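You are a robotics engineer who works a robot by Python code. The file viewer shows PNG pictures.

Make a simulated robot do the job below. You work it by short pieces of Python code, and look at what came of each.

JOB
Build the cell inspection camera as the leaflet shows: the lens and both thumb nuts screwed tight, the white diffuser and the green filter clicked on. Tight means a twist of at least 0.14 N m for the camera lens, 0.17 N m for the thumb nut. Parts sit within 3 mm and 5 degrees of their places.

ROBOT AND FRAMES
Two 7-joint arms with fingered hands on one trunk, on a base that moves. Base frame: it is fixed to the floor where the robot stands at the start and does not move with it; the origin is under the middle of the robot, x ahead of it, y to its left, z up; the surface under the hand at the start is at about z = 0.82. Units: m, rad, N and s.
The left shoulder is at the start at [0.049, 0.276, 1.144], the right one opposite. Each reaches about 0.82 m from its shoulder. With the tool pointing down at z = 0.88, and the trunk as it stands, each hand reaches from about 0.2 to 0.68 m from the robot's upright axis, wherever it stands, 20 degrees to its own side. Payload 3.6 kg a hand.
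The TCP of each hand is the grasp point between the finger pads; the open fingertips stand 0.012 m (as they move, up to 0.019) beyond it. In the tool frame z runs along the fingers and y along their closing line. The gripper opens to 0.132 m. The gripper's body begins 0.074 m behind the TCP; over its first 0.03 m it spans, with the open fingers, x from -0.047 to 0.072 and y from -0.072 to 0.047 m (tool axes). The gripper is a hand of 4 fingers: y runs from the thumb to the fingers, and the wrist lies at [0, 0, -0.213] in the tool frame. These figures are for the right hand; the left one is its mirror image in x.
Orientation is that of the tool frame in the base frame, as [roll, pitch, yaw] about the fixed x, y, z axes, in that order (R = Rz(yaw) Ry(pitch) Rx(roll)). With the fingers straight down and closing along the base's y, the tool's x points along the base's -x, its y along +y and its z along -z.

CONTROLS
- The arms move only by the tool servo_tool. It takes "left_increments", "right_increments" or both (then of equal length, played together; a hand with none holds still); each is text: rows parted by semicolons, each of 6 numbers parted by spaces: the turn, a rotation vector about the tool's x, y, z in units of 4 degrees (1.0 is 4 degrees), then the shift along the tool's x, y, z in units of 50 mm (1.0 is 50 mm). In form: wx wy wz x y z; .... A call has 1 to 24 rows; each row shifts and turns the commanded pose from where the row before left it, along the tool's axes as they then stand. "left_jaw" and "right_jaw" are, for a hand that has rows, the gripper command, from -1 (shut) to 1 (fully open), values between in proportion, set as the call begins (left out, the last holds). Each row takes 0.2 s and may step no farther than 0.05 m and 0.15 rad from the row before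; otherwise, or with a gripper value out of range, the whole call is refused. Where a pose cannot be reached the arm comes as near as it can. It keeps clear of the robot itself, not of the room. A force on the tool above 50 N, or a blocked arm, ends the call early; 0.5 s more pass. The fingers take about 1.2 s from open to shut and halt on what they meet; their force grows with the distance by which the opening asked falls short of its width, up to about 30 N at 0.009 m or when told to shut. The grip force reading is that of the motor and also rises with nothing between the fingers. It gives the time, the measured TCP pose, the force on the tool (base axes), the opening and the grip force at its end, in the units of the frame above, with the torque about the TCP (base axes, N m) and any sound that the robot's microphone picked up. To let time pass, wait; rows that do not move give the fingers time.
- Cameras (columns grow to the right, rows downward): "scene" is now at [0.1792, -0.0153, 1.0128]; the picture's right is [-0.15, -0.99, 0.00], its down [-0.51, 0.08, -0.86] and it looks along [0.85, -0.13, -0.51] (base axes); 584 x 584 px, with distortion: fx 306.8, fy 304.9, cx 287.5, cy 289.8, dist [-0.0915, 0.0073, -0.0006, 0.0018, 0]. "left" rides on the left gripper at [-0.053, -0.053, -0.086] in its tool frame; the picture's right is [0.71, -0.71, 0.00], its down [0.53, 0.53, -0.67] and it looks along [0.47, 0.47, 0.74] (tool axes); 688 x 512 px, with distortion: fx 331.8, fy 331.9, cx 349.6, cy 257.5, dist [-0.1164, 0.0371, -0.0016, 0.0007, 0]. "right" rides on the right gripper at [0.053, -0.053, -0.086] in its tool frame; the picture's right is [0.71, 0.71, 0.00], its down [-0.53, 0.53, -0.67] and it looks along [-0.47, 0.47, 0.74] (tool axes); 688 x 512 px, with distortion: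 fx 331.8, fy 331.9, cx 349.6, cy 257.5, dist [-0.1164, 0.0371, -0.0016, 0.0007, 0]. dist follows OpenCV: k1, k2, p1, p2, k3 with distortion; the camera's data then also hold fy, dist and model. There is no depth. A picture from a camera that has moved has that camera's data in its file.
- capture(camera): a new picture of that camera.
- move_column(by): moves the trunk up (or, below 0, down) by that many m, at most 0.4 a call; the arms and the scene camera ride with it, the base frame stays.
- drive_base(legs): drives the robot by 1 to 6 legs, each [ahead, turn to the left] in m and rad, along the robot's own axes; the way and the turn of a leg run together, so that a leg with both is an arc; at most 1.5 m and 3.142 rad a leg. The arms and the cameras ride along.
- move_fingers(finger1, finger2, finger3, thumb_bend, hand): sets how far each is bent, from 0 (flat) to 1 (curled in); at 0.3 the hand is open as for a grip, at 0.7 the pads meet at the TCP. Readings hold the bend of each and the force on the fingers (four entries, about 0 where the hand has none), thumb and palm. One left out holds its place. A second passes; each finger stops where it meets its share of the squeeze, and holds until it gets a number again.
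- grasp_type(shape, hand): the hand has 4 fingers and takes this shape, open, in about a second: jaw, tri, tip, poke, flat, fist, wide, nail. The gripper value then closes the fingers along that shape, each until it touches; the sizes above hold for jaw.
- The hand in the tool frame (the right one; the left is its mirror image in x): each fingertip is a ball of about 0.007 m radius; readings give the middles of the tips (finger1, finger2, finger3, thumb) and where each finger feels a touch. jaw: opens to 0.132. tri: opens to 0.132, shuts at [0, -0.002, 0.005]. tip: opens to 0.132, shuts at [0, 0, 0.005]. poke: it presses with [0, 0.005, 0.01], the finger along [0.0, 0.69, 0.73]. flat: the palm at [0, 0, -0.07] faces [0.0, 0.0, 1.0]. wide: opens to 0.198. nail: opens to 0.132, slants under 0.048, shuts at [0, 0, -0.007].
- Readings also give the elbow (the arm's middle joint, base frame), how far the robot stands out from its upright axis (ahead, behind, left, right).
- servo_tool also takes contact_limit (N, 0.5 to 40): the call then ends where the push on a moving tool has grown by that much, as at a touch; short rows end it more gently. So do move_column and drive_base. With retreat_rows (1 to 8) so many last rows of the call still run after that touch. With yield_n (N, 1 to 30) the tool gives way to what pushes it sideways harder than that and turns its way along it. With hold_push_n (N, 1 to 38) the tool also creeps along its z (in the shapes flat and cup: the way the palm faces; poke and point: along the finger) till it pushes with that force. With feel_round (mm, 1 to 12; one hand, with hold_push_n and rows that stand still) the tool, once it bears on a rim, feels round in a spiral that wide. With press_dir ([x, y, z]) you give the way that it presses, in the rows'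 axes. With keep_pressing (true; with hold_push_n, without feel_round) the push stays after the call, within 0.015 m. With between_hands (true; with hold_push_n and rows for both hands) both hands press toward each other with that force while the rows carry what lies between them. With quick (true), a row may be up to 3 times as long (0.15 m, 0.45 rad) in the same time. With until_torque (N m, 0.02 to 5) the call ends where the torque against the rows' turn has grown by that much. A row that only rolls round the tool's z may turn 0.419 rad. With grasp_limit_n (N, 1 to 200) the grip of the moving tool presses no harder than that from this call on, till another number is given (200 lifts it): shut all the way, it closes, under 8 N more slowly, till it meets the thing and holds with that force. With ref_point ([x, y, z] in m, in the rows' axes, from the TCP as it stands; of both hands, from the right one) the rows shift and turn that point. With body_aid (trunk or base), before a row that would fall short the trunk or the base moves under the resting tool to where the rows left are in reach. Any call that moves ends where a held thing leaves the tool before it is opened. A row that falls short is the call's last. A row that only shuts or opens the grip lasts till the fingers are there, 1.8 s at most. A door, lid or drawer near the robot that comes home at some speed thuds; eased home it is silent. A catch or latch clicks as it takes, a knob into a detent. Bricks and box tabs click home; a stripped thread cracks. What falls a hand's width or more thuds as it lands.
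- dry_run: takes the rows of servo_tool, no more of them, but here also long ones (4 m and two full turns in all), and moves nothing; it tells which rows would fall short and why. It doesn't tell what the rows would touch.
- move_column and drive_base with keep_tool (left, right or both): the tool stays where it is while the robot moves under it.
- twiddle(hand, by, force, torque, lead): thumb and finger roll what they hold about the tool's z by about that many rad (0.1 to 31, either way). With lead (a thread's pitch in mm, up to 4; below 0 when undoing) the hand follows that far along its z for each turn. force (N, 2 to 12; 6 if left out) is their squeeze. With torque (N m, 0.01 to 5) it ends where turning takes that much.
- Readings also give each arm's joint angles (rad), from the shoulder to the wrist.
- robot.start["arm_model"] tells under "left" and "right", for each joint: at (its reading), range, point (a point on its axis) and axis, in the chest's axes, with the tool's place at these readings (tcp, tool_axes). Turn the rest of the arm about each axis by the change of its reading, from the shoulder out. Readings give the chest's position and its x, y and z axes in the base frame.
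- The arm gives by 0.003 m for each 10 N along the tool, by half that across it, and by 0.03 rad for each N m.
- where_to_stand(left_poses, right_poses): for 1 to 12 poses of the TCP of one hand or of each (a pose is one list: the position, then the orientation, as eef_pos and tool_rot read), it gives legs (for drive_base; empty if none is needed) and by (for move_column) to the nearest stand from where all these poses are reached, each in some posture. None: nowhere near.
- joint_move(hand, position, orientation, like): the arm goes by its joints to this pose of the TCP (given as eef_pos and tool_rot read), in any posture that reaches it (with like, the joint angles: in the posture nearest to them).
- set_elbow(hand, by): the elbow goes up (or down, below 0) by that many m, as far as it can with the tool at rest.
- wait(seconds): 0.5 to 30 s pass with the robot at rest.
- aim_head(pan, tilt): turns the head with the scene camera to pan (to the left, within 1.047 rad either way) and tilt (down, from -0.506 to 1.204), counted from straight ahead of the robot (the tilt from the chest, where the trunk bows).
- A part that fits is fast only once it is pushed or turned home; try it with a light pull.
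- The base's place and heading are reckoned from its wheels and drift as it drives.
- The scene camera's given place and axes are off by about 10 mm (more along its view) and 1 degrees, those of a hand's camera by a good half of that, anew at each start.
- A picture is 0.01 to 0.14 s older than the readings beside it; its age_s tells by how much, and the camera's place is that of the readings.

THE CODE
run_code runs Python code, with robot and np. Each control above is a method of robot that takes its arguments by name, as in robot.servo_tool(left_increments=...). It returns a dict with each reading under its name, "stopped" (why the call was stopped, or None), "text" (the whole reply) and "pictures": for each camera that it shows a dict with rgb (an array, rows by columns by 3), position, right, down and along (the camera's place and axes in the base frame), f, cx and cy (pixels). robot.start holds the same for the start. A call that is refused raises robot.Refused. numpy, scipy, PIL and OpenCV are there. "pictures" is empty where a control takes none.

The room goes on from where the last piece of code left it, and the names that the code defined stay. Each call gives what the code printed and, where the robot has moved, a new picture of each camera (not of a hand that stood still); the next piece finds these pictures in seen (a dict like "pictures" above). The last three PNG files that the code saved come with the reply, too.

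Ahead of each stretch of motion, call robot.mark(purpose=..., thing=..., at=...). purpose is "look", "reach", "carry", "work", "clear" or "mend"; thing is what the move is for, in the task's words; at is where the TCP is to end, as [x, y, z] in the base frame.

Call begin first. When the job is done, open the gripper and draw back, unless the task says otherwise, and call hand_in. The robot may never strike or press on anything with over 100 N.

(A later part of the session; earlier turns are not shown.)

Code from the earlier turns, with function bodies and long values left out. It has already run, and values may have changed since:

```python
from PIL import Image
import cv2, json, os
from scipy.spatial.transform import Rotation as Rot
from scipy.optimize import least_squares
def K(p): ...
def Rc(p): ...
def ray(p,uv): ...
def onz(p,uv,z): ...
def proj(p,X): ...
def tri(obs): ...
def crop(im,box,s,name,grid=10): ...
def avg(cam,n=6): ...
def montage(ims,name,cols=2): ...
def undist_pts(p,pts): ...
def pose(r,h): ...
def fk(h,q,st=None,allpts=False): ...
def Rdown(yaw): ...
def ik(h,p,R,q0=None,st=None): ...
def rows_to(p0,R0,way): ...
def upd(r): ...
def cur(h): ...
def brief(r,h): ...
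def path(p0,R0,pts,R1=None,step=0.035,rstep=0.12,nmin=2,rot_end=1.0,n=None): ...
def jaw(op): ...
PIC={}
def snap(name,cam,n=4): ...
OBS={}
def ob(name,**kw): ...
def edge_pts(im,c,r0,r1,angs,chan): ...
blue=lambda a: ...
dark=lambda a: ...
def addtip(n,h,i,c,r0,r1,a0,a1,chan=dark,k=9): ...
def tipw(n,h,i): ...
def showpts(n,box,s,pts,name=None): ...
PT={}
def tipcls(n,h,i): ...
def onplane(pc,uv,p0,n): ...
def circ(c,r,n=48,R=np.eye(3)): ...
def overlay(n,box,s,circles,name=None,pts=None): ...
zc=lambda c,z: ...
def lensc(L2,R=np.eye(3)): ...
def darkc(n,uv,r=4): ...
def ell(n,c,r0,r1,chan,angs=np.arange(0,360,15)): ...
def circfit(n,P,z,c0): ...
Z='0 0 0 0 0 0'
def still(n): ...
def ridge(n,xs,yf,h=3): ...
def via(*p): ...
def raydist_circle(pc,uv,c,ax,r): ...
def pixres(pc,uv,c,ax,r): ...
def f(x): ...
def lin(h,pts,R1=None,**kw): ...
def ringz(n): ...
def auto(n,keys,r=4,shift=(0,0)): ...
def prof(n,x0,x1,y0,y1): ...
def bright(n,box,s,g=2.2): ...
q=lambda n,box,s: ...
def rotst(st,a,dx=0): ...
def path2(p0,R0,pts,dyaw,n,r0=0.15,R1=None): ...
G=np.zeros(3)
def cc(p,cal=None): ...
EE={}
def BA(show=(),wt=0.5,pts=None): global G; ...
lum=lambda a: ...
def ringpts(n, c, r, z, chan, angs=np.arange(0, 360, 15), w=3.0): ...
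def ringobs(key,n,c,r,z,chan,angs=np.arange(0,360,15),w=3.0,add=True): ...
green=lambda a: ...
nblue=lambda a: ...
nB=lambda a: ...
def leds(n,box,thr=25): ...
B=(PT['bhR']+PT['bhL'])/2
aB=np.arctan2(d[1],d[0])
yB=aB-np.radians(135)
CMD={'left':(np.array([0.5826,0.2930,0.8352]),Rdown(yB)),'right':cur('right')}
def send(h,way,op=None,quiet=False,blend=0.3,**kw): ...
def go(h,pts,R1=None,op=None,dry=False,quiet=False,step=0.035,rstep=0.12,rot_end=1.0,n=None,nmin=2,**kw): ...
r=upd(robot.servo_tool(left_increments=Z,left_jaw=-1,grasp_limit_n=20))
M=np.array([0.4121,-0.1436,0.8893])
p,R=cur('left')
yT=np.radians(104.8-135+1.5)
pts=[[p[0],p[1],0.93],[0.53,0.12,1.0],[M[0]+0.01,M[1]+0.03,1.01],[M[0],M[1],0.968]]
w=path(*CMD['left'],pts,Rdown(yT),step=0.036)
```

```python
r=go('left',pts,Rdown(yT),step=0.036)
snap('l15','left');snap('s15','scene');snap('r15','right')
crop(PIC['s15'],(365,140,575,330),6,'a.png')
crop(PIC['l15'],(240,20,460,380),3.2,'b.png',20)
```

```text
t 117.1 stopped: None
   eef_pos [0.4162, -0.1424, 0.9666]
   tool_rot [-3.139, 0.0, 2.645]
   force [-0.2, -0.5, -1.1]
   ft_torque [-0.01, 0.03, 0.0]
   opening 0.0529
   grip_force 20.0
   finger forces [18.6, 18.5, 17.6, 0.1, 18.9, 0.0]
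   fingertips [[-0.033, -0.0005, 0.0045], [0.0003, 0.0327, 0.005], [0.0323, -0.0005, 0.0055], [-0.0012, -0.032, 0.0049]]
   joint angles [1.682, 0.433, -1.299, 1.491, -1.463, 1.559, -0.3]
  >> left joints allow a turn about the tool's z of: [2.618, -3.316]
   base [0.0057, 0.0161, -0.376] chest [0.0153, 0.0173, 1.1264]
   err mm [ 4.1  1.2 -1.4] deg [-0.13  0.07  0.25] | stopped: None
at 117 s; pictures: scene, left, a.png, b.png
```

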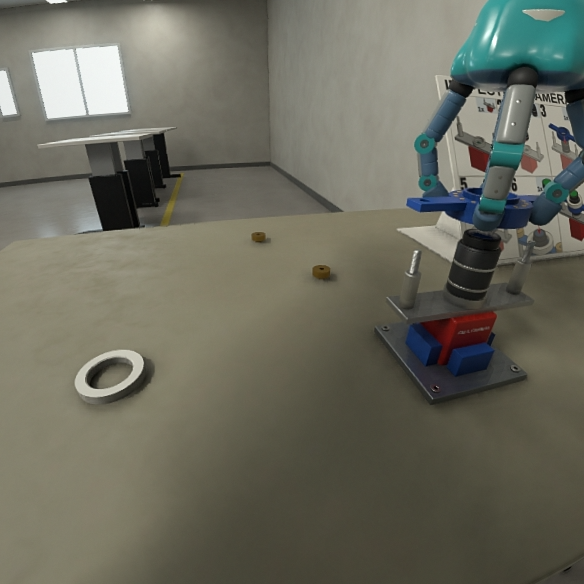

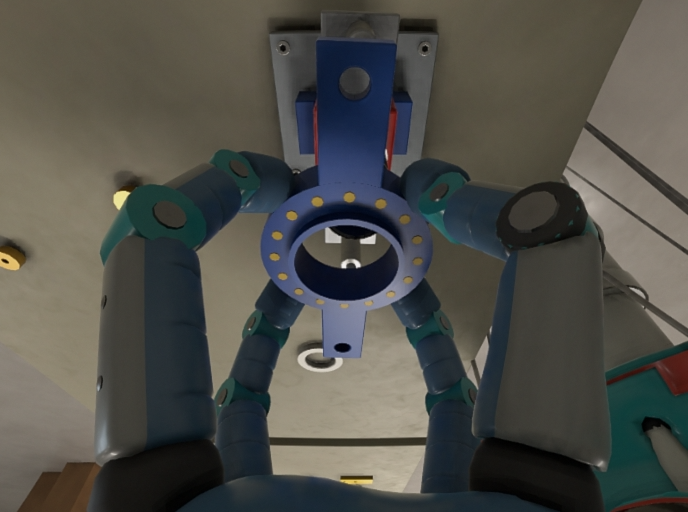

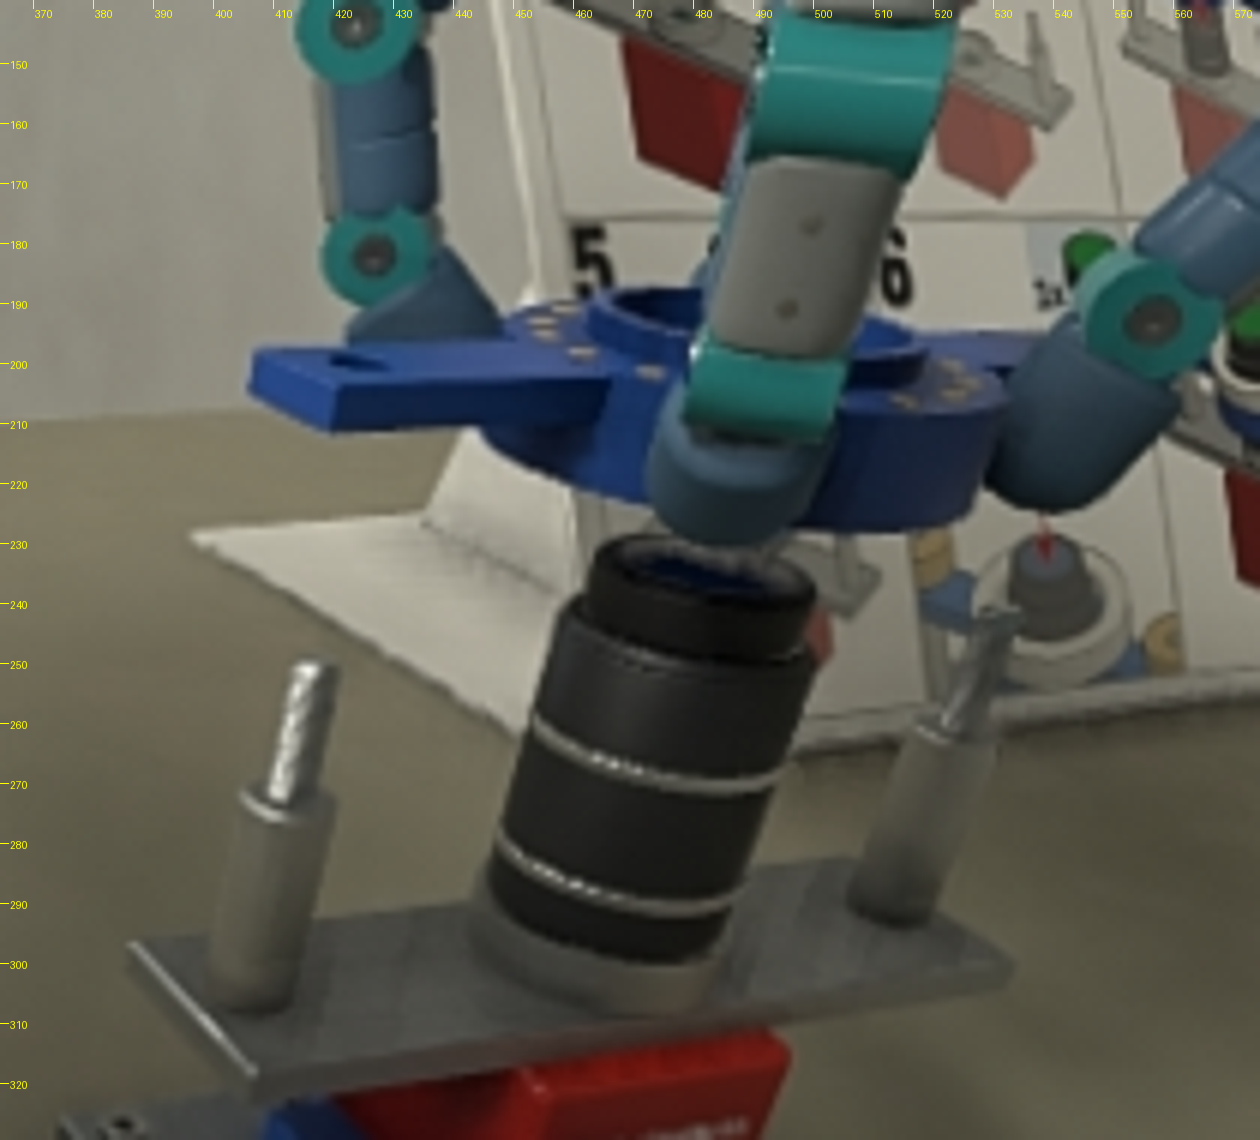

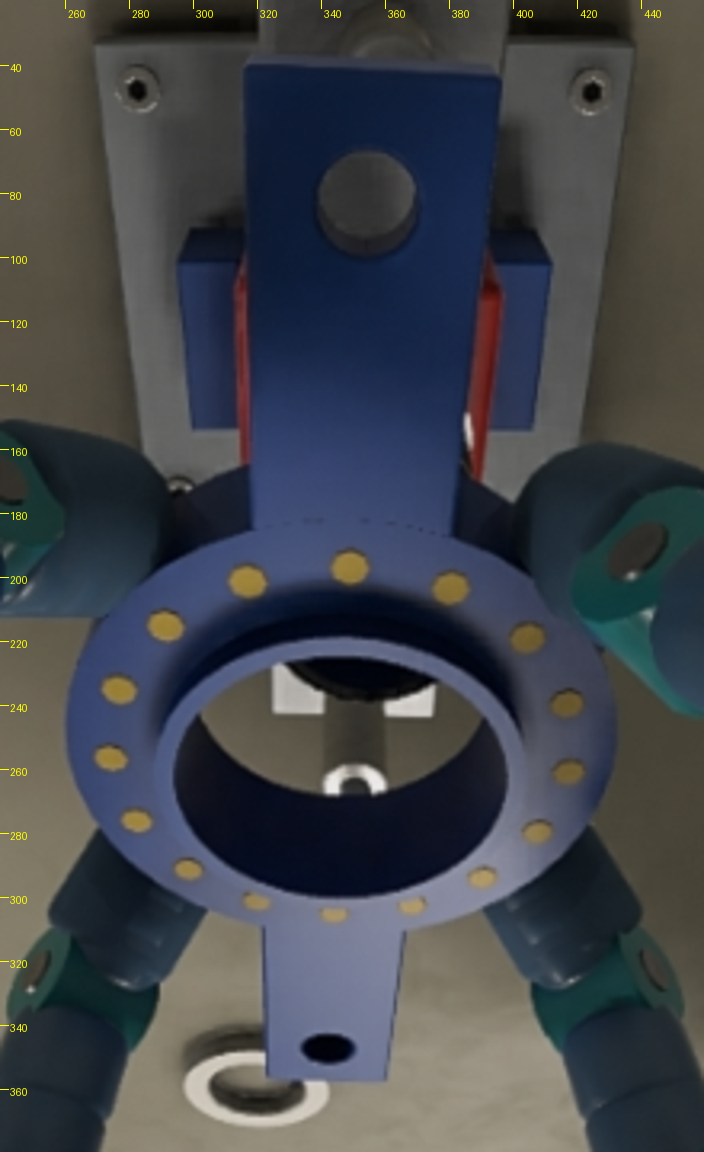

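```python
auto('l15',['sFR','sNR'],5); auto('l15',['nutB'],3); auto('s15',['nutA','nutB','sNL','sNR'],3)
auto('r10',['sFL','sNL','sFR'],4); auto('s10',['nutA','nutB','sNL','sNR'],3)
b=lambda n,box,s,g=1.6:crop(np.clip(PIC[n]['rgb'].astype(float)*g,0,255).astype(np.uint8),box,s,None)
montage([b('r10',(340,70,395,140),7),b('r10',(308,305,363,370),7),b('r11',(435,175,490,235),7,1.2),b('s12',(395,240,440,290),9),b('s12',(505,230,550,280),9),b('l15',(315,5,405,50),4.5,2.2)],'a.png',3)
```

```text
l15 sFR [283.8  45.9] [-1.3  2. ]
l15 sNR [426.5  46.2] [-2.   2.3]
l15 nutB [  4.8 260.4] [-0.1  0.3]
s15 nutA [321.3 268.5] [ 0.1 -0.2]
s15 nutB [258.1 233.7] [-0.3  0.3]
s15 sNL [435.6 387.9] [-0.5 -0.3]
s15 sNR [515.1 367.8] [ 0.  -0.2]
r10 sFL [430.6  85.4] [ 1.4 -0.2]
r10 sNL [272.3  70.5] [ 0.5 -0.3]
r10 sFR [401.9 214.2] [0.6 0.1]
s10 nutA [109.3 294.5] [ 0.2 -0. ]
s10 nutB [ 32.5 274.3] [0.2 0.1]
s10 sNL [229.9 374.6] [0.  0.1]
s10 sNR [294.6 332. ] [-0.  -0.1]
at 117 s; pictures: a.png
```

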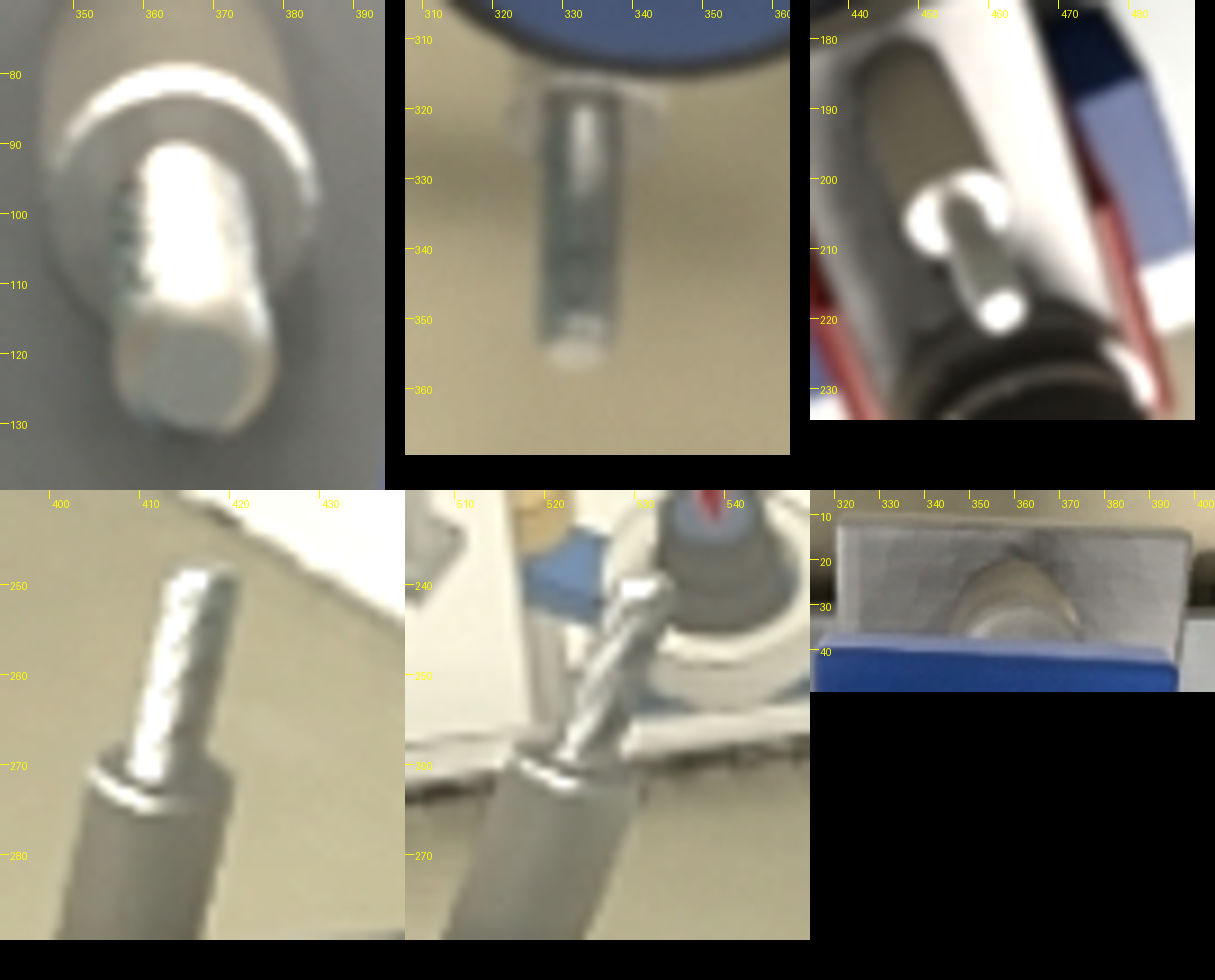

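```python
ob('tL2',r10=(366.7,123.5),s12=(417.0,248.7)); ob('tR2',r10=(332.0,355.0),r11=(461.7,218.7),s12=(531.2,239.7))
ob('shR2',r11=(455.7,204.8),s12=(523.3,260.3)); ob('shL2',r10=(364.7,98.7),s12=(412.3,271.8),l15=(350.5,264.8))
ob('pFL2',l15=(325.0,242.6),s15=(385.8,296.5)); ob('pNL2',l15=(375.1,243.5),s15=(407.2,317.9)); ob('pNR2',l15=(399.0,13.5),s15=(533.3,299.8))
ob('diff',l15=(319.7,359.2))
BA(show=['l15','s15','r10'],pts=['tL2','tR2','shL2','shR2','pFL2','pNL2','pNR2','diff'])
def ledpts(n,guess):
    a=PIC[n]['rgb'].astype(float); y=a[...,0]-a[...,2]; out=[]
    for u in guess:
        c=np.array(u,float)
        for _ in range(4):
            yy,xx=np.mgrid[int(c[1])-9:int(c[1])+11,int(c[0])-9:int(c[0])+11]; m=np.hypot(xx-c[0],(yy-c[1])*1.2)<=7.5; v=y[yy,xx]; lo=np.percentile(v[m],15); hi=v[m].max()
            w=np.clip((v-lo)/(hi-lo)-0.3,0,0.4)*m; c=np.array([(w*xx).sum(),(w*yy).sum()])/w.sum()
        out.append(c)
    return np.array(out)
ang=np.radians(22.5*np.arange(16)); LEDm=np.c_[np.cos(ang),np.sin(ang),0*ang]
RL=0.0244
def bridgepose(n,T0,R0,extra=(),holes=None):
    pc=cc(n); g=proj(pc,T0+RL*LEDm@R0.T); Lp=ledpts(n,g)
    def f(x):
        R=Rot.from_rotvec(x[3:]).as_matrix()@R0; e=[(proj(pc,x[:3]+RL*LEDm@R.T)-Lp).ravel()]
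        for m,P,uv in extra: e.append(0.7*(proj(cc(m),x[:3]+R@np.array(P))[0]-uv))
        return np.concatenate(e)
    s=least_squares(f,np.r_[T0,0,0,0],x_scale=0.001,loss='soft_l1',f_scale=0.5); print('rms',np.std(s.fun).round(2),s.fun[32:].round(1))
    return s.x[:3],Rot.from_rotvec(s.x[3:]).as_matrix()@R0
p,R=cur('left'); Rz=lambda a:Rot.from_euler('z',a).as_matrix()
hR=ringobs('x','l15',onz(cc('l15'),(354.5,83),0.964),0.0037,0.964,nB,add=False,w=2)[0]
ex=[('l15',(-0.055,0,0),proj(cc('l15'),hR)[0]),('l15',(0.055,0,0),(342.0,347.2)),('s15',(0.055,0,0),(424.0,199.7))]
Tb,Rb=bridgepose('l15',p+[0,0,-0.0025],Rz(np.radians(104.8)),ex)
print(Tb,np.degrees(Rot.from_matrix(Rb).as_euler('xyz')))
d=PT['tL2']-PT['tR2']; print('posts',np.degrees(np.arctan2(d[1],d[0])),np.linalg.norm(d),(PT['tL2']+PT['tR2'])/2)
d=PT['pNL2']-PT['pNR2']; print('plate',np.degrees(np.arctan2(d[1],d[0])))
print('in tool',R.T@(Tb-p))
```

```text
cost 116.1 rad 0.0087 off [-0.4325 -0.9411  1.3913 -0.3089  2.8148  1.2077  0.      0.    ] G [-0.0008 -0.0002  0.0034]
scene [-0.2081 -0.6001 -0.023 ] [ 2.9503 -0.27    3.8995] sd [0.3692 0.9401 0.5702]
right [-0.2651 -0.3627  0.4212] [  2.7244  -2.3629 -11.5585] sd [0.234  0.6627 0.7257]
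left [-0.6923  0.2569  0.0418] [ 1.1256 -2.9815  2.3229] sd [0.4314 0.7042 0.784 ]
diff [0.3633 0.161  0.8271] [0.4 0.4 1. ]
tL2 [ 0.3982 -0.0896  0.9305] [0.4 0.4 1. ]
tR2 [ 0.4267 -0.1965  0.9306] [0.4 0.5 1. ]
shR2 [ 0.4267 -0.1963  0.9114] [0.5 0.5 1. ]
shL2 [ 0.3981 -0.0892  0.9112] [0.3 0.3 1. ]
pFL2 [ 0.4119 -0.0766  0.8816] [0.4 0.4 1. ]
pNL2 [ 0.38   -0.0859  0.8821] [0.4 0.4 1. ]
pNR2 [ 0.4129 -0.2091  0.8809] [0.4 0.4 1. ]
[(('sFL', 's12'), [-0.2, -0.9]), (('sFL', 'r10'), [-0.5, 0.1]), (('sNL', 'r12'), [0.5, 1.2]), (('sNL', 's15'), [0.1, 0.1]), (('sNL', 'r10'), [0.0, -0.1]), (('sNR', 'l15'), [0.2, -0.3]), (('sNR', 's15'), [-0.4, -0.2]), (('sFR', 'l15'), [0.2, -0.1]), (('sFR', 'r10'), [-0.0, -0.0]), (('nutA', 's15'), [-0.3, 0.1]), (('nutB', 'l15'), [-0.1, 0.0]), (('nutB', 's15'), [0.1, -0.2]), (('diff', 'l15'), [0.0, 0.1]), (('tL2', 'r10'), [0.1, -0.1]), (('tR2', 'r10'), [0.2, -0.1]), (('shL2', 'r10'), [-0.0, 0.2]), (('shL2', 'l15'), [0.1, 0.1]), (('pFL2', 'l15'), [-0.1, 0.1]), (('pFL2', 's15'), [0.1, 0.1]), (('pNL2', 'l15'), [0.1, -0.1]), (('pNL2', 's15'), [-0.1, -0.1]), (('pNR2', 'l15'), [-0.2, 0.1]), (('pNR2', 's15'), [0.4, 0.2])]
x l15 [ 0.4298 -0.1953  0.964 ] 0.0039 0.00021
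rms 0.24 [ 0.   0.1 -0.   0.4  0.9 -0.5]
[ 0.4164 -0.1427  0.9671] [  0.2839  -0.2741 104.3847]
posts 104.92691492293979 0.11062490147806973 [ 0.4125 -0.1431  0.9306]
plate 104.93686849189498
in tool [-0.0003 -0.0002 -0.0005]
at 117 s; pictures: none, as the robot has not moved
```

```python
p,R=cur('left'); Tt=R.T@(Tb-p); Rt=R.T@Rb
C=(PT['tL2']+PT['tR2'])/2; aP=np.radians(104.93)
def toolfor(z,dxy=(0,0),da=0):
    Rw=Rz(aP+da)@Rt.T; return np.array([C[0]+dxy[0],C[1]+dxy[1],z])-Rw@Tt,Rw
def bnow():
    p,R=cur('left'); T=p+R@Tt; print('bridge',T,'off mm',((T-C)[:2]*1000).round(1),np.degrees(Rot.from_matrix(R@Rt).as_euler('xyz')).round(2)); return T,R@Rt
CMD['left']=(CMD['left'][0]*0.4+p*0.6,CMD['left'][1])
q,Rw=toolfor(0.952)
r=go('left',[q+[0,0,0.008],q],Rw,n=3,quiet=True); bnow()
```

```text
err mm [ 1.3 -1.2  0.3] deg [0.12 0.45 0.09] | stopped: None
bridge [ 0.4138 -0.1443  0.9523] off mm [ 1.3 -1.2] [  0.4   -0.23 105.01]
at 118 s; pictures: scene, left
```

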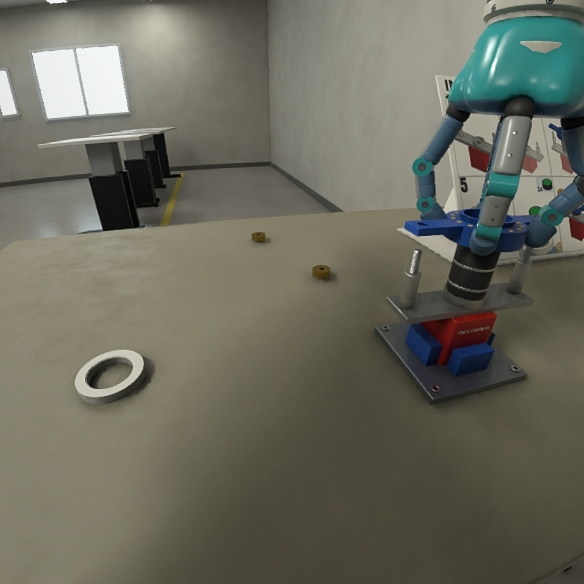

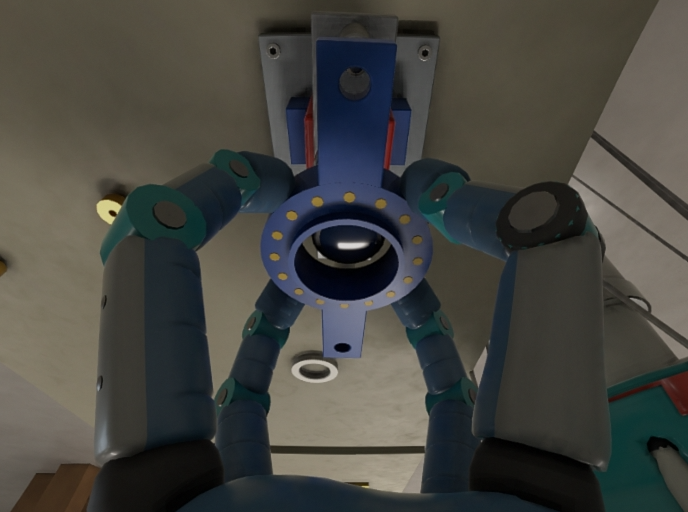

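```python
p,R=cur('left'); CMD['left']=(CMD['left'][0]*0.3+p*0.7,CMD['left'][1])
q,Rw=toolfor(0.939)
r=send('left',[(q+[0,0,0.011],Rw),(q+[0,0,0.008],Rw),(q+[0,0,0.004],Rw),(q,Rw)],contact_limit=4); T,Rb=bnow()
snap('l16','left');snap('s16','scene')
hc=[(T+Rb@[0.055,0,0],0.0038),(T+Rb@[-0.055,0,0],0.0038),(PT['tL2'],0.0022),(PT['tR2'],0.0022)]
montage([overlay('l16',(300,30,410,130),6,hc),overlay('l16',(280,200,420,370),4,hc),overlay('s16',(390,220,470,290),8,hc),overlay('s16',(495,210,575,280),8,hc)],'a.png')
```

```text
t 119.5 stopped: None
   eef_pos [0.4106, -0.1423, 0.9382]
   tool_rot [-3.142, 0.006, 2.653]
   force [0.6, 0.0, -1.4]
   ft_torque [0.03, 0.04, 0.0]
   opening 0.0532
   grip_force 20.1
   finger forces [18.7, 18.3, 18.0, 0.0, 18.3, 0.0]
   fingertips [[-0.033, -0.0005, 0.0045], [0.0003, 0.0327, 0.005], [0.0323, -0.0005, 0.0055], [-0.0012, -0.032, 0.0049]]
   joint angles [1.642, 0.419, -1.333, 1.517, -1.51, 1.515, -0.265]
  >> left joints allow a turn about the tool's z of: [2.618, -3.316]
   base [0.0057, 0.0161, -0.376] chest [0.0152, 0.0172, 1.1264]
   err mm [-1.7  0.5 -0.3] deg [ 0.18 -0.04 -0.09] | stopped: None
bridge [ 0.4108 -0.1426  0.9387] off mm [-1.7  0.5] [ -0.09  -0.17 104.84]
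at 119 s; pictures: scene, left, a.png
```

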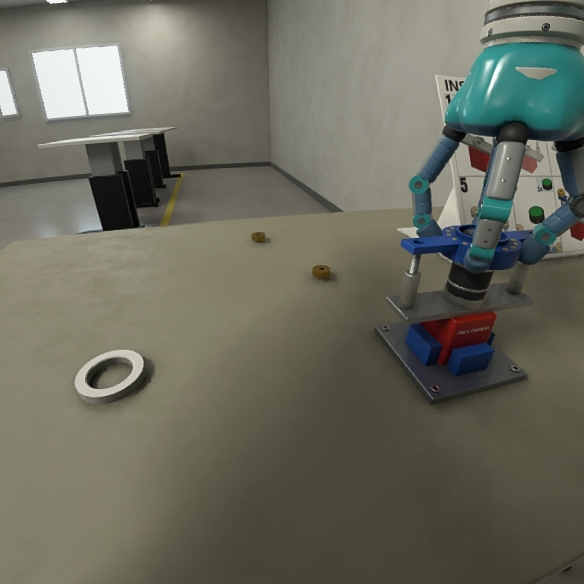

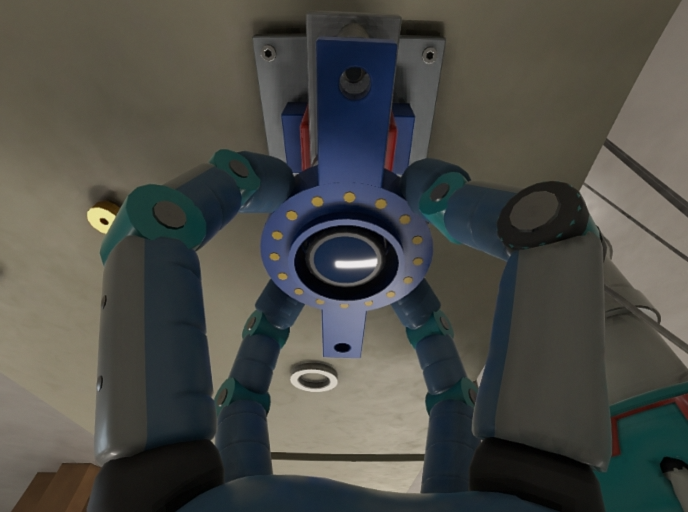

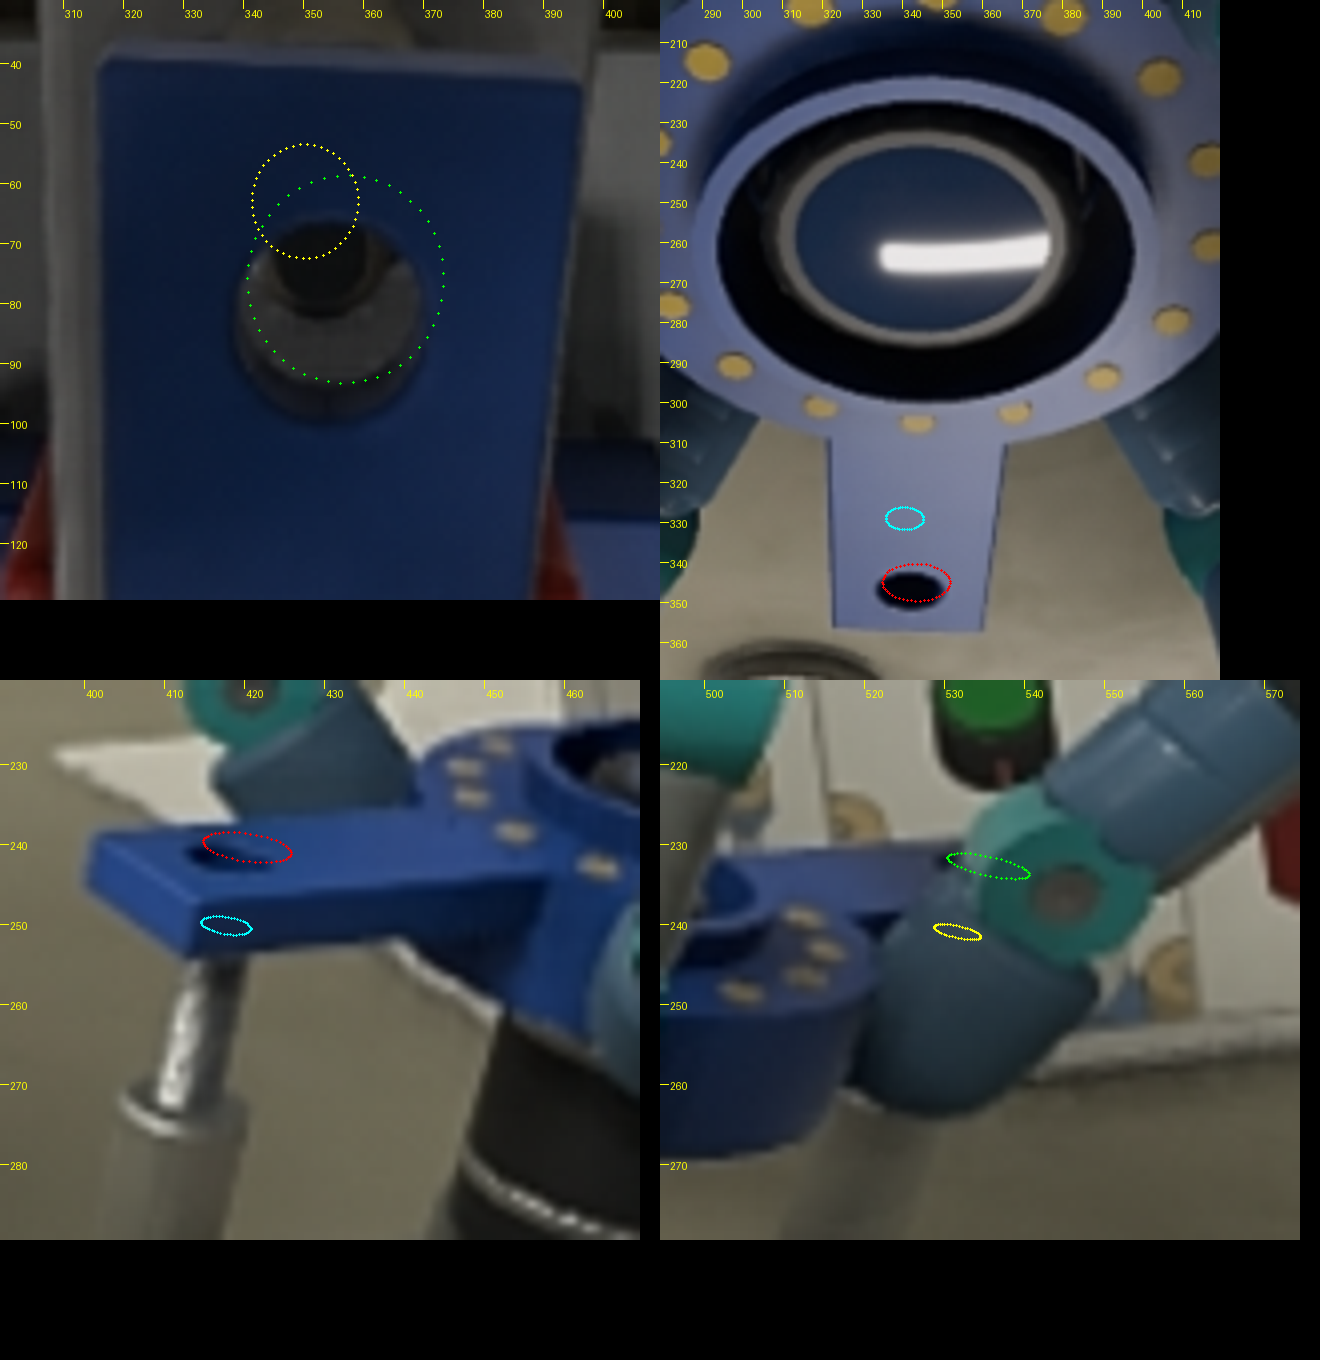

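```python
for n,pc in PIC.items():
    if pc['cam']=='scene': continue
    p,R=pose(pc['st'],pc['cam']); print(n,((R.T@(pc['position']-p))*1000).round(1),(R.T@Rc(pc)[:,2]).round(4),(EE.get(n,np.zeros(6))*1000).round(1))
```

```text
r0 [ 54.3 -52.5 -84.8] [-0.4719  0.4731  0.744 ] [ 0.1  0.1  0.4 -0.2  0.7  0. ]
l0 [-55.1 -53.  -86. ] [0.4717 0.4723 0.7446] [0. 0. 0. 0. 0. 0.]
r1 [ 54.3 -52.7 -85.2] [-0.4718  0.4731  0.744 ] [0. 0. 0. 0. 0. 0.]
r2 [ 52.1 -53.4 -85.6] [-0.472   0.4753  0.7425] [ 0.5  0.3 -0.8  0.3 -0.3  0.4]
r3 [ 52.7 -52.9 -85.1] [-0.4727  0.4718  0.7443] [-0.  -1.2 -0.5 -0.4 -0.   0.4]
r3b [ 52.7 -52.9 -85.1] [-0.4727  0.4718  0.7443] [0. 0. 0. 0. 0. 0.]
r4 [ 52.6 -51.7 -83.8] [-0.4706  0.4734  0.7446] [-0.2 -0.  -0.1 -0.2  0.1 -0.6]
r5 [ 51.7 -52.1 -84.3] [-0.4736  0.4728  0.7431] [0. 0. 0. 0. 0. 0.]
r6 [ 53.  -51.5 -85.3] [-0.4732  0.4717  0.744 ] [ 0.2 -0.4 -0.2  0.1 -0.5 -0.5]
r7 [ 54.1 -52.8 -84.8] [-0.4727  0.4724  0.7439] [0. 0. 0. 0. 0. 0.]
r8 [ 54.2 -52.2 -85.3] [-0.4724  0.473   0.7437] [0. 0. 0. 0. 0. 0.]
r9 [ 55.2 -52.7 -85.3] [-0.471   0.4723  0.745 ] [ 0.  -0.3  0.6  0.  -0.1  0.1]
r10 [ 55.3 -53.  -85.3] [-0.4727  0.4723  0.744 ] [ 0.  -0.5 -0.4 -0.1 -0.1  0.3]
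r11 [ 51.8 -53.5 -84.4] [-0.4738  0.4738  0.7423] [ 0.4  1.7  0.5  0.4 -0.  -0.1]
r12 [ 54.1 -51.  -83.2] [-0.4723  0.4708  0.7451] [-1.5  0.4  0.8  0.   0.3 -0.1]
l12 [-52.7 -54.1 -85.8] [0.4741 0.4732 0.7425] [-0.1 -0.8  0.1 -1.5 -0.2  0.2]
l13 [-55.4 -52.1 -84.9] [0.4738 0.4714 0.7438] [-0.3  0.6 -0.   0.7  0.3  0.1]
l14 [-54.4 -51.5 -85.4] [0.4737 0.4714 0.7439] [0. 0. 0. 0. 0. 0.]
l15 [-54.1 -53.3 -86.6] [0.4725 0.4732 0.7435] [ 0.2  0.3 -0.   0.1 -0.1 -0.2]
r15 [ 54.1 -51.  -83.2] [-0.4719  0.4712  0.7451] [0. 0. 0. 0. 0. 0.]
l16 [-53.3 -51.5 -87.1] [0.472  0.4715 0.745 ] [0. 0. 0. 0. 0. 0.]
at 119 s; pictures: none, as the robot has not moved
```

```python
OFF={};MM={}
for h in('left','right'):
    ns=[n for n in PIC if PIC[n]['cam']==h and n not in('r3b','r15')]
    OFF[h]=np.mean([pose(PIC[n]['st'],h)[1].T@(PIC[n]['position']-pose(PIC[n]['st'],h)[0]) for n in ns],0)
    MM[h]=Rot.from_matrix([pose(PIC[n]['st'],h)[1].T@Rc(PIC[n]) for n in ns]).mean().as_matrix()
print(OFF)
def tool_of(pc):
    if isinstance(pc,str): pc=PIC[pc]
    h=pc['cam']; R=Rc(pc)@MM[h].T; return np.array(pc['position'])-R@OFF[h],R
def now(h):
    pc=dict(robot.capture(camera=h)['pictures'][h]); pc['cam']=h; return tool_of(pc)
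auto('l16',['sFR','sNR'],5); auto('l16',['nutA'],4); auto('s16',['nutA','nutB','sNL','sNR'],3)
for k in ['sFR','sNR','nutA']: pass
ex=[('l16',(-0.055,0,0),ex[0][2]),('l16',(0.055,0,0),(342.0,347.2))]
p,R=tool_of('l16'); p5,R5=tool_of('l15')
T,Rb=bridgepose('l16',p+R@R5.T@(Tb-p5),Rb,ex); print(T,np.degrees(Rot.from_matrix(Rb).as_euler('xyz')))
print('holes',T+Rb@[-0.055,0,0],T+Rb@[0.055,0,0]); print('stud',onz(cc('l16'),(352.5,72.0),0.9306),PT['tR2'],PT['tL2'])
print(ringobs('lt','l16',C,0.0105,0.9406,blue,add=False,w=5))
print('tool',p,'reading',cur('left')[0],'cmd',CMD['left'][0])
```

```text
{'left': array([-0.0542, -0.0526, -0.086 ]), 'right': array([ 0.0535, -0.0525, -0.0848])}
l16 sFR [266.3  50.2] [1.4 3. ]
l16 sNR [427.9  51.7] [1.5 3.7]
l16 nutA [102.6 219.3] [1.2 1.7]
s16 nutA [321.3 268.4] [ 0.1 -0.1]
s16 nutB [258.1 233.8] [-0.5  0.2]
s16 sNL [435.4 387.7] [-0.3 -0.2]
s16 sNR [515.  367.6] [ 0. -0.]
rms 0.18 [ 0.1 -0.1 -0.1  0.5]
[ 0.4109 -0.1406  0.9391] [  0.2036  -0.0516 104.7563]
holes [ 0.4249 -0.1938  0.939 ] [ 0.3969 -0.0874  0.9391]
stud [ 0.4256 -0.1947  0.9306] [ 0.4267 -0.1965  0.9306] [ 0.3982 -0.0896  0.9305]
lt l16 [ 0.4114 -0.141   0.9406] 0.0105 9e-05
(array([ 0.4114, -0.141 ,  0.9406]), np.float64(0.010544119649240792))
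tool [ 0.4104 -0.1411  0.9392] reading [ 0.4106 -0.1423  0.9382] cmd [ 0.4118 -0.1427  0.9384]
at 119 s; pictures: none, as the robot has not moved
```

```python
def rel(h,ds,**kw):
    p0,R0=CMD[h]; return send(h,[(p0+np.array(d,float),R0) for d in ds],**kw)
r=rel('left',[[0.0006,-0.0006,-z] for z in (0.001,0.004,0.008,0.012,0.016,0.019,0.021,0.023,0.025)],contact_limit=5)
snap('l17','left');snap('s17','scene')
crop(PIC['s17'],(375,205,555,330),7,'a.png')
```

```text
t 121.9 stopped: stopped in row 9 (left hand): the force on the tool changed by as much as was asked; the commanded pose now lies on the row's line, as far along as the tool got
   eef_pos [0.4121, -0.1447, 0.9188]
   tool_rot [-3.142, 0.006, 2.653]
   force [0.9, 1.4, 3.0]
   ft_torque [0.04, -0.01, -0.01]
   opening 0.0529
   grip_force 19.7
   finger forces [18.7, 19.2, 18.1, 0.0, 18.1, 0.0]
   fingertips [[-0.033, -0.0005, 0.0045], [0.0003, 0.0327, 0.005], [0.0323, -0.0005, 0.0055], [-0.0012, -0.032, 0.0049]]
   joint angles [1.614, 0.403, -1.356, 1.504, -1.538, 1.489, -0.269]
  >> left joints allow a turn about the tool's z of: [2.618, -3.316]
  >> stopped in row 9 (left hand): the force on the tool changed by as much as was asked; the commanded pose now lies on the row's line, as far along as the tool got
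   base [0.0057, 0.0161, -0.376] chest [0.0151, 0.0174, 1.1264]
   err mm [-0.3 -1.4  5.4] deg [ 0.13 -0.03 -0.06] | stopped: stopped in row 9 (left hand): the force on the tool changed by as much as was asked; the commanded pose now lies on the row's line, as far along as the tool got
at 122 s; pictures: scene, left, a.png
```

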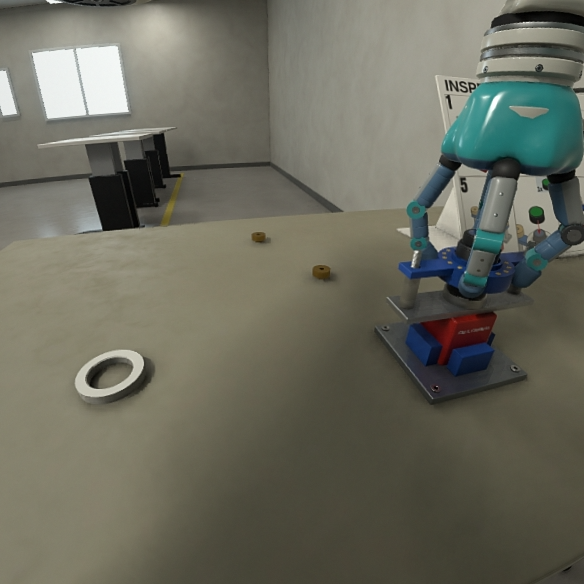

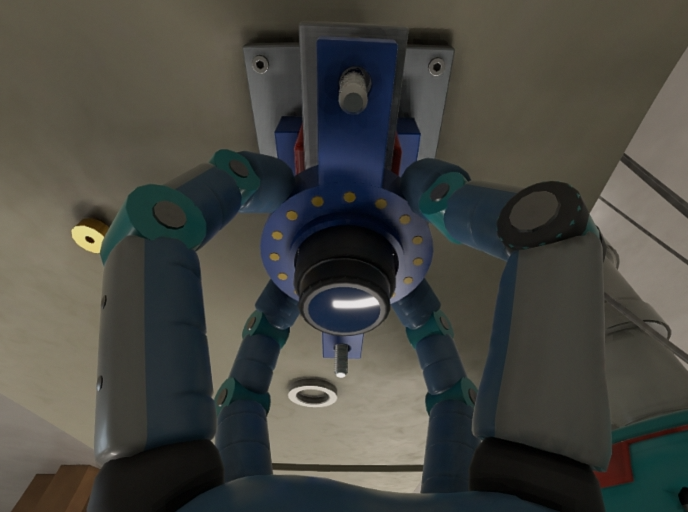

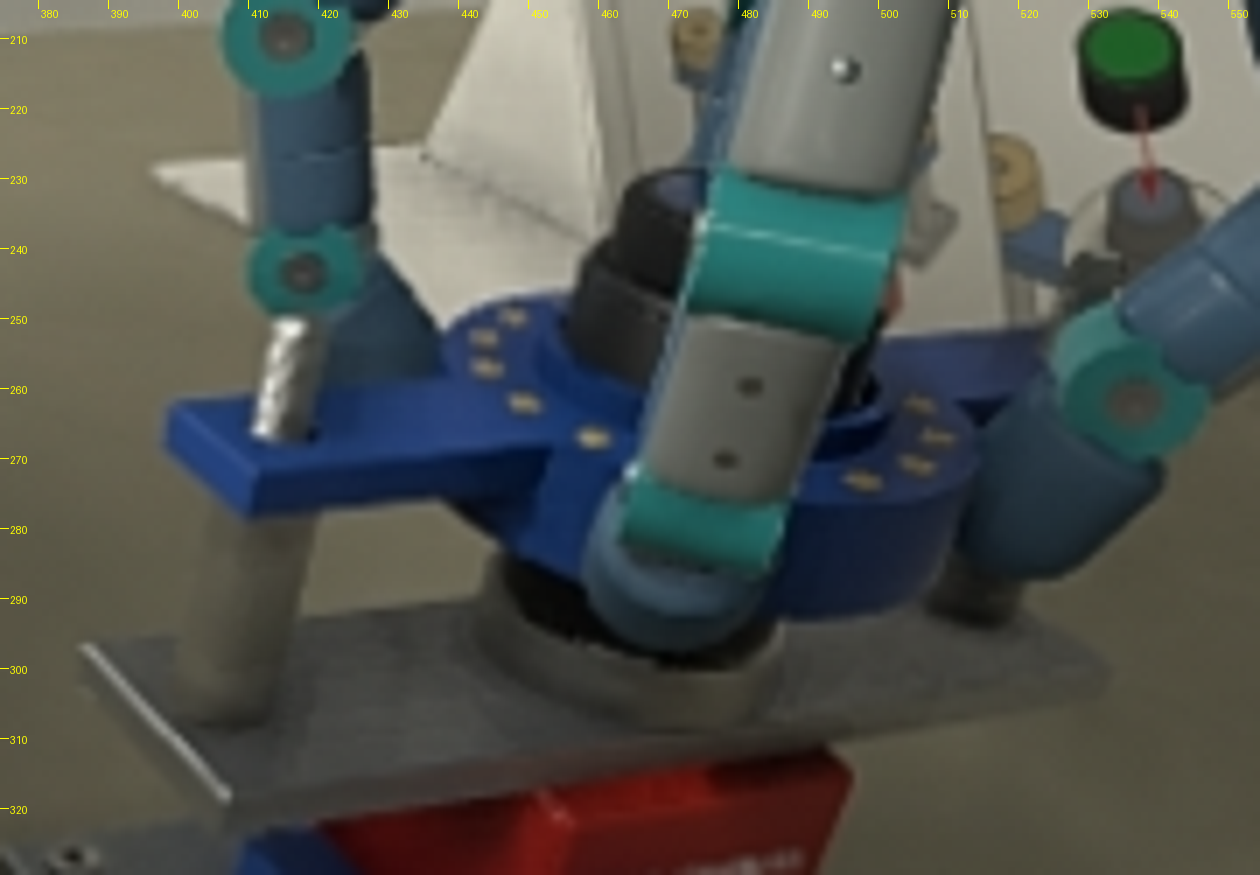

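```python
auto('l17',['sFR','sNR'],5); auto('l17',['nutA'],4); auto('s17',['nutA','nutB','sNL','sNR'],3)
def rectify(n,o,ex,ez,rng,s=12000,name=None):
    from PIL import ImageDraw
    pc=cc(n); (a0,a1),(b0,b1)=rng; A,Bv=np.meshgrid(np.arange(a0,a1,1/s),np.arange(b0,b1,1/s))
    X=o+A[...,None]*ex+Bv[...,None]*ez; uv=proj(pc,X.reshape(-1,3)).reshape(A.shape+(2,)).astype(np.float32)
    im=cv2.remap(np.clip(pc['rgb'].astype(float)*1.4,0,255).astype(np.uint8),uv[...,0],uv[...,1],cv2.INTER_CUBIC); I=Image.fromarray(im); D=ImageDraw.Draw(I)
    for a in np.arange(np.ceil(a0*100),a1*100): D.line([(a/100-a0)*s,0,(a/100-a0)*s,I.height],fill=(255,255,0)); D.text(((a/100-a0)*s+2,2),'%d'%(a*10),fill=(255,255,0))
    for b_ in np.arange(np.ceil(b0*100),b1*100): D.line([0,(b_/100-b0)*s,I.width,(b_/100-b0)*s],fill=(255,255,0)); D.text((2,(b_/100-b0)*s+2),'%d'%(b_*10),fill=(255,255,0))
    return I
p,R=pose(PIC['s5']['st'],'right'); Rg=Rz(G[2]); p=Rg@p+[G[0],G[1],0]; R=Rg@R
I1=rectify('s5',p,R[:,1],R[:,2],((-0.005,0.07),(-0.06,0.02)),8000)
p,R=tool_of('l15'); I2=rectify('s15',p,R[:,1],R[:,2],((-0.005,0.07),(-0.06,0.02)),8000)
p,R=pose(PIC['s4']['st'],'right'); p=Rg@p+[G[0],G[1],0]; R=Rg@R
I3=rectify('s4',p,R[:,1],R[:,2],((-0.005,0.07),(-0.06,0.02)),8000)
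v=PT['nutA']-cc('s17')['position']; ex_=np.cross([0,0,-1.],v); ex_/=np.linalg.norm(ex_)
I4=rectify('s17',PT['nutA'],ex_,np.array([0,0,-1.]),((-0.02,0.02),(-0.012,0.025)),14000)
montage([I1,I2,I3,I4],'a.png')
```

```text
l17 sFR [260.1  65.8] [-0.5 -1.3]
l17 sNR [436.   67.7] [ 0.5 -0.8]
l17 nutA [ 90. 240.] [-0.6 -0.6]
s17 nutA [321.3 268.4] [ 0.1 -0.1]
s17 nutB [258.1 233.8] [-0.3  0.2]
s17 sNL [435.4 387.6] [-0.1 -0.1]
s17 sNR [515.  367.6] [0.1 0. ]
at 122 s; pictures: a.png
```

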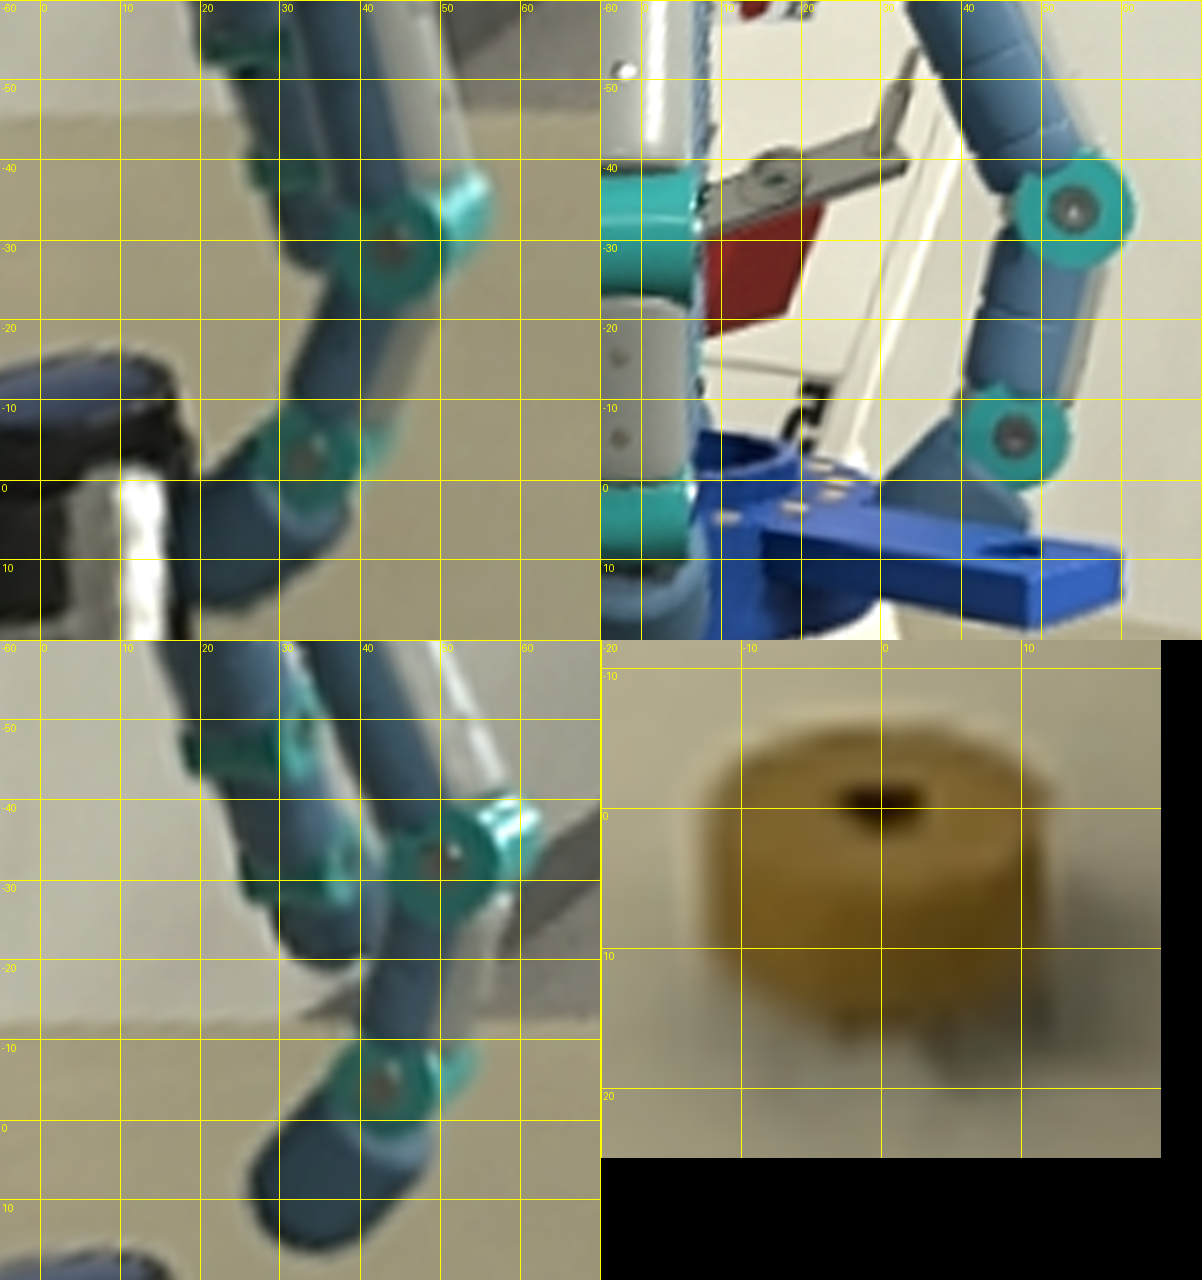

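```python
for n in('l16',):
    for k in OBS: OBS[k].pop(n,None)
robot.mark(purpose='clear',thing='blue ring light bridge',at=[0.412,-0.143,0.97])
CMD['left']=(np.array([0.4124,-0.1433,0.918]),CMD['left'][1])
r=rel('left',[[0,0,0],[0,0,0.002],[0,0,0.012],[0,0,0.03],[0,0,0.052]],op=0.072,quiet=True)
snap('s18','scene');snap('l18','left')
N=PT['nutA']
robot.mark(purpose='reach',thing='thumb nut',at=[N[0],N[1],0.8335])
pts=[[0.48,-0.09,0.985],[N[0],N[1],0.94],[N[0],N[1],0.868]]
go('left',pts,Rdown(0.8),dry=True)
r=go('left',pts,Rdown(0.8),op=0.042)
snap('l19','left');snap('s19','scene')
nc=lambda N:[(N,0.012),(N,0.0027),(N-[0,0,0.009],0.012)]
montage([overlay('l19',(280,130,420,270),4.5,nc(N)),overlay('s19',(270,200,370,300),6.3,nc(N)),crop(PIC['s19'],(385,220,545,320),4,None)],'a.png')
```

```text
err mm [ 1.1 -2.7  0.2] deg [0. 0. 0.] | stopped: None
14 every row is in reach
left fingertips at the last pose, as now bent (base frame): [[0.596, 0.001, 0.862], [0.537, 0.0, 0.862], [0.538, -0.06, 0.862], [0.598, -0.059, 0.862]]
t 127.8 stopped: None
   eef_pos [0.5673, -0.0302, 0.8657]
   tool_rot [3.14, 0.002, -2.335]
   force [-0.2, 0.4, 0.0]
   ft_torque [-0.03, -0.03, -0.01]
   opening 0.0419
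   grip_force 0.0
   finger forces [0.1, 0.0, 0.0, 0.1, 0.1, 0.1]
   fingertips [[-0.028, -0.0002, 0.0046], [0.0005, 0.0283, 0.0059], [0.0267, -0.0001, 0.0046], [-0.0003, -0.0278, 0.0055]]
   joint angles [1.452, 0.674, -1.401, 1.33, -1.562, 1.403, 0.552]
  >> left joints allow a turn about the tool's z of: [3.491, -2.443]
   base [0.0057, 0.0161, -0.376] chest [0.0152, 0.0172, 1.1264]
   err mm [-0.8 -0.4 -2.3] deg [ 0.15 -0.01  0.38] | stopped: None
at 128 s; pictures: scene, left, a.png
```

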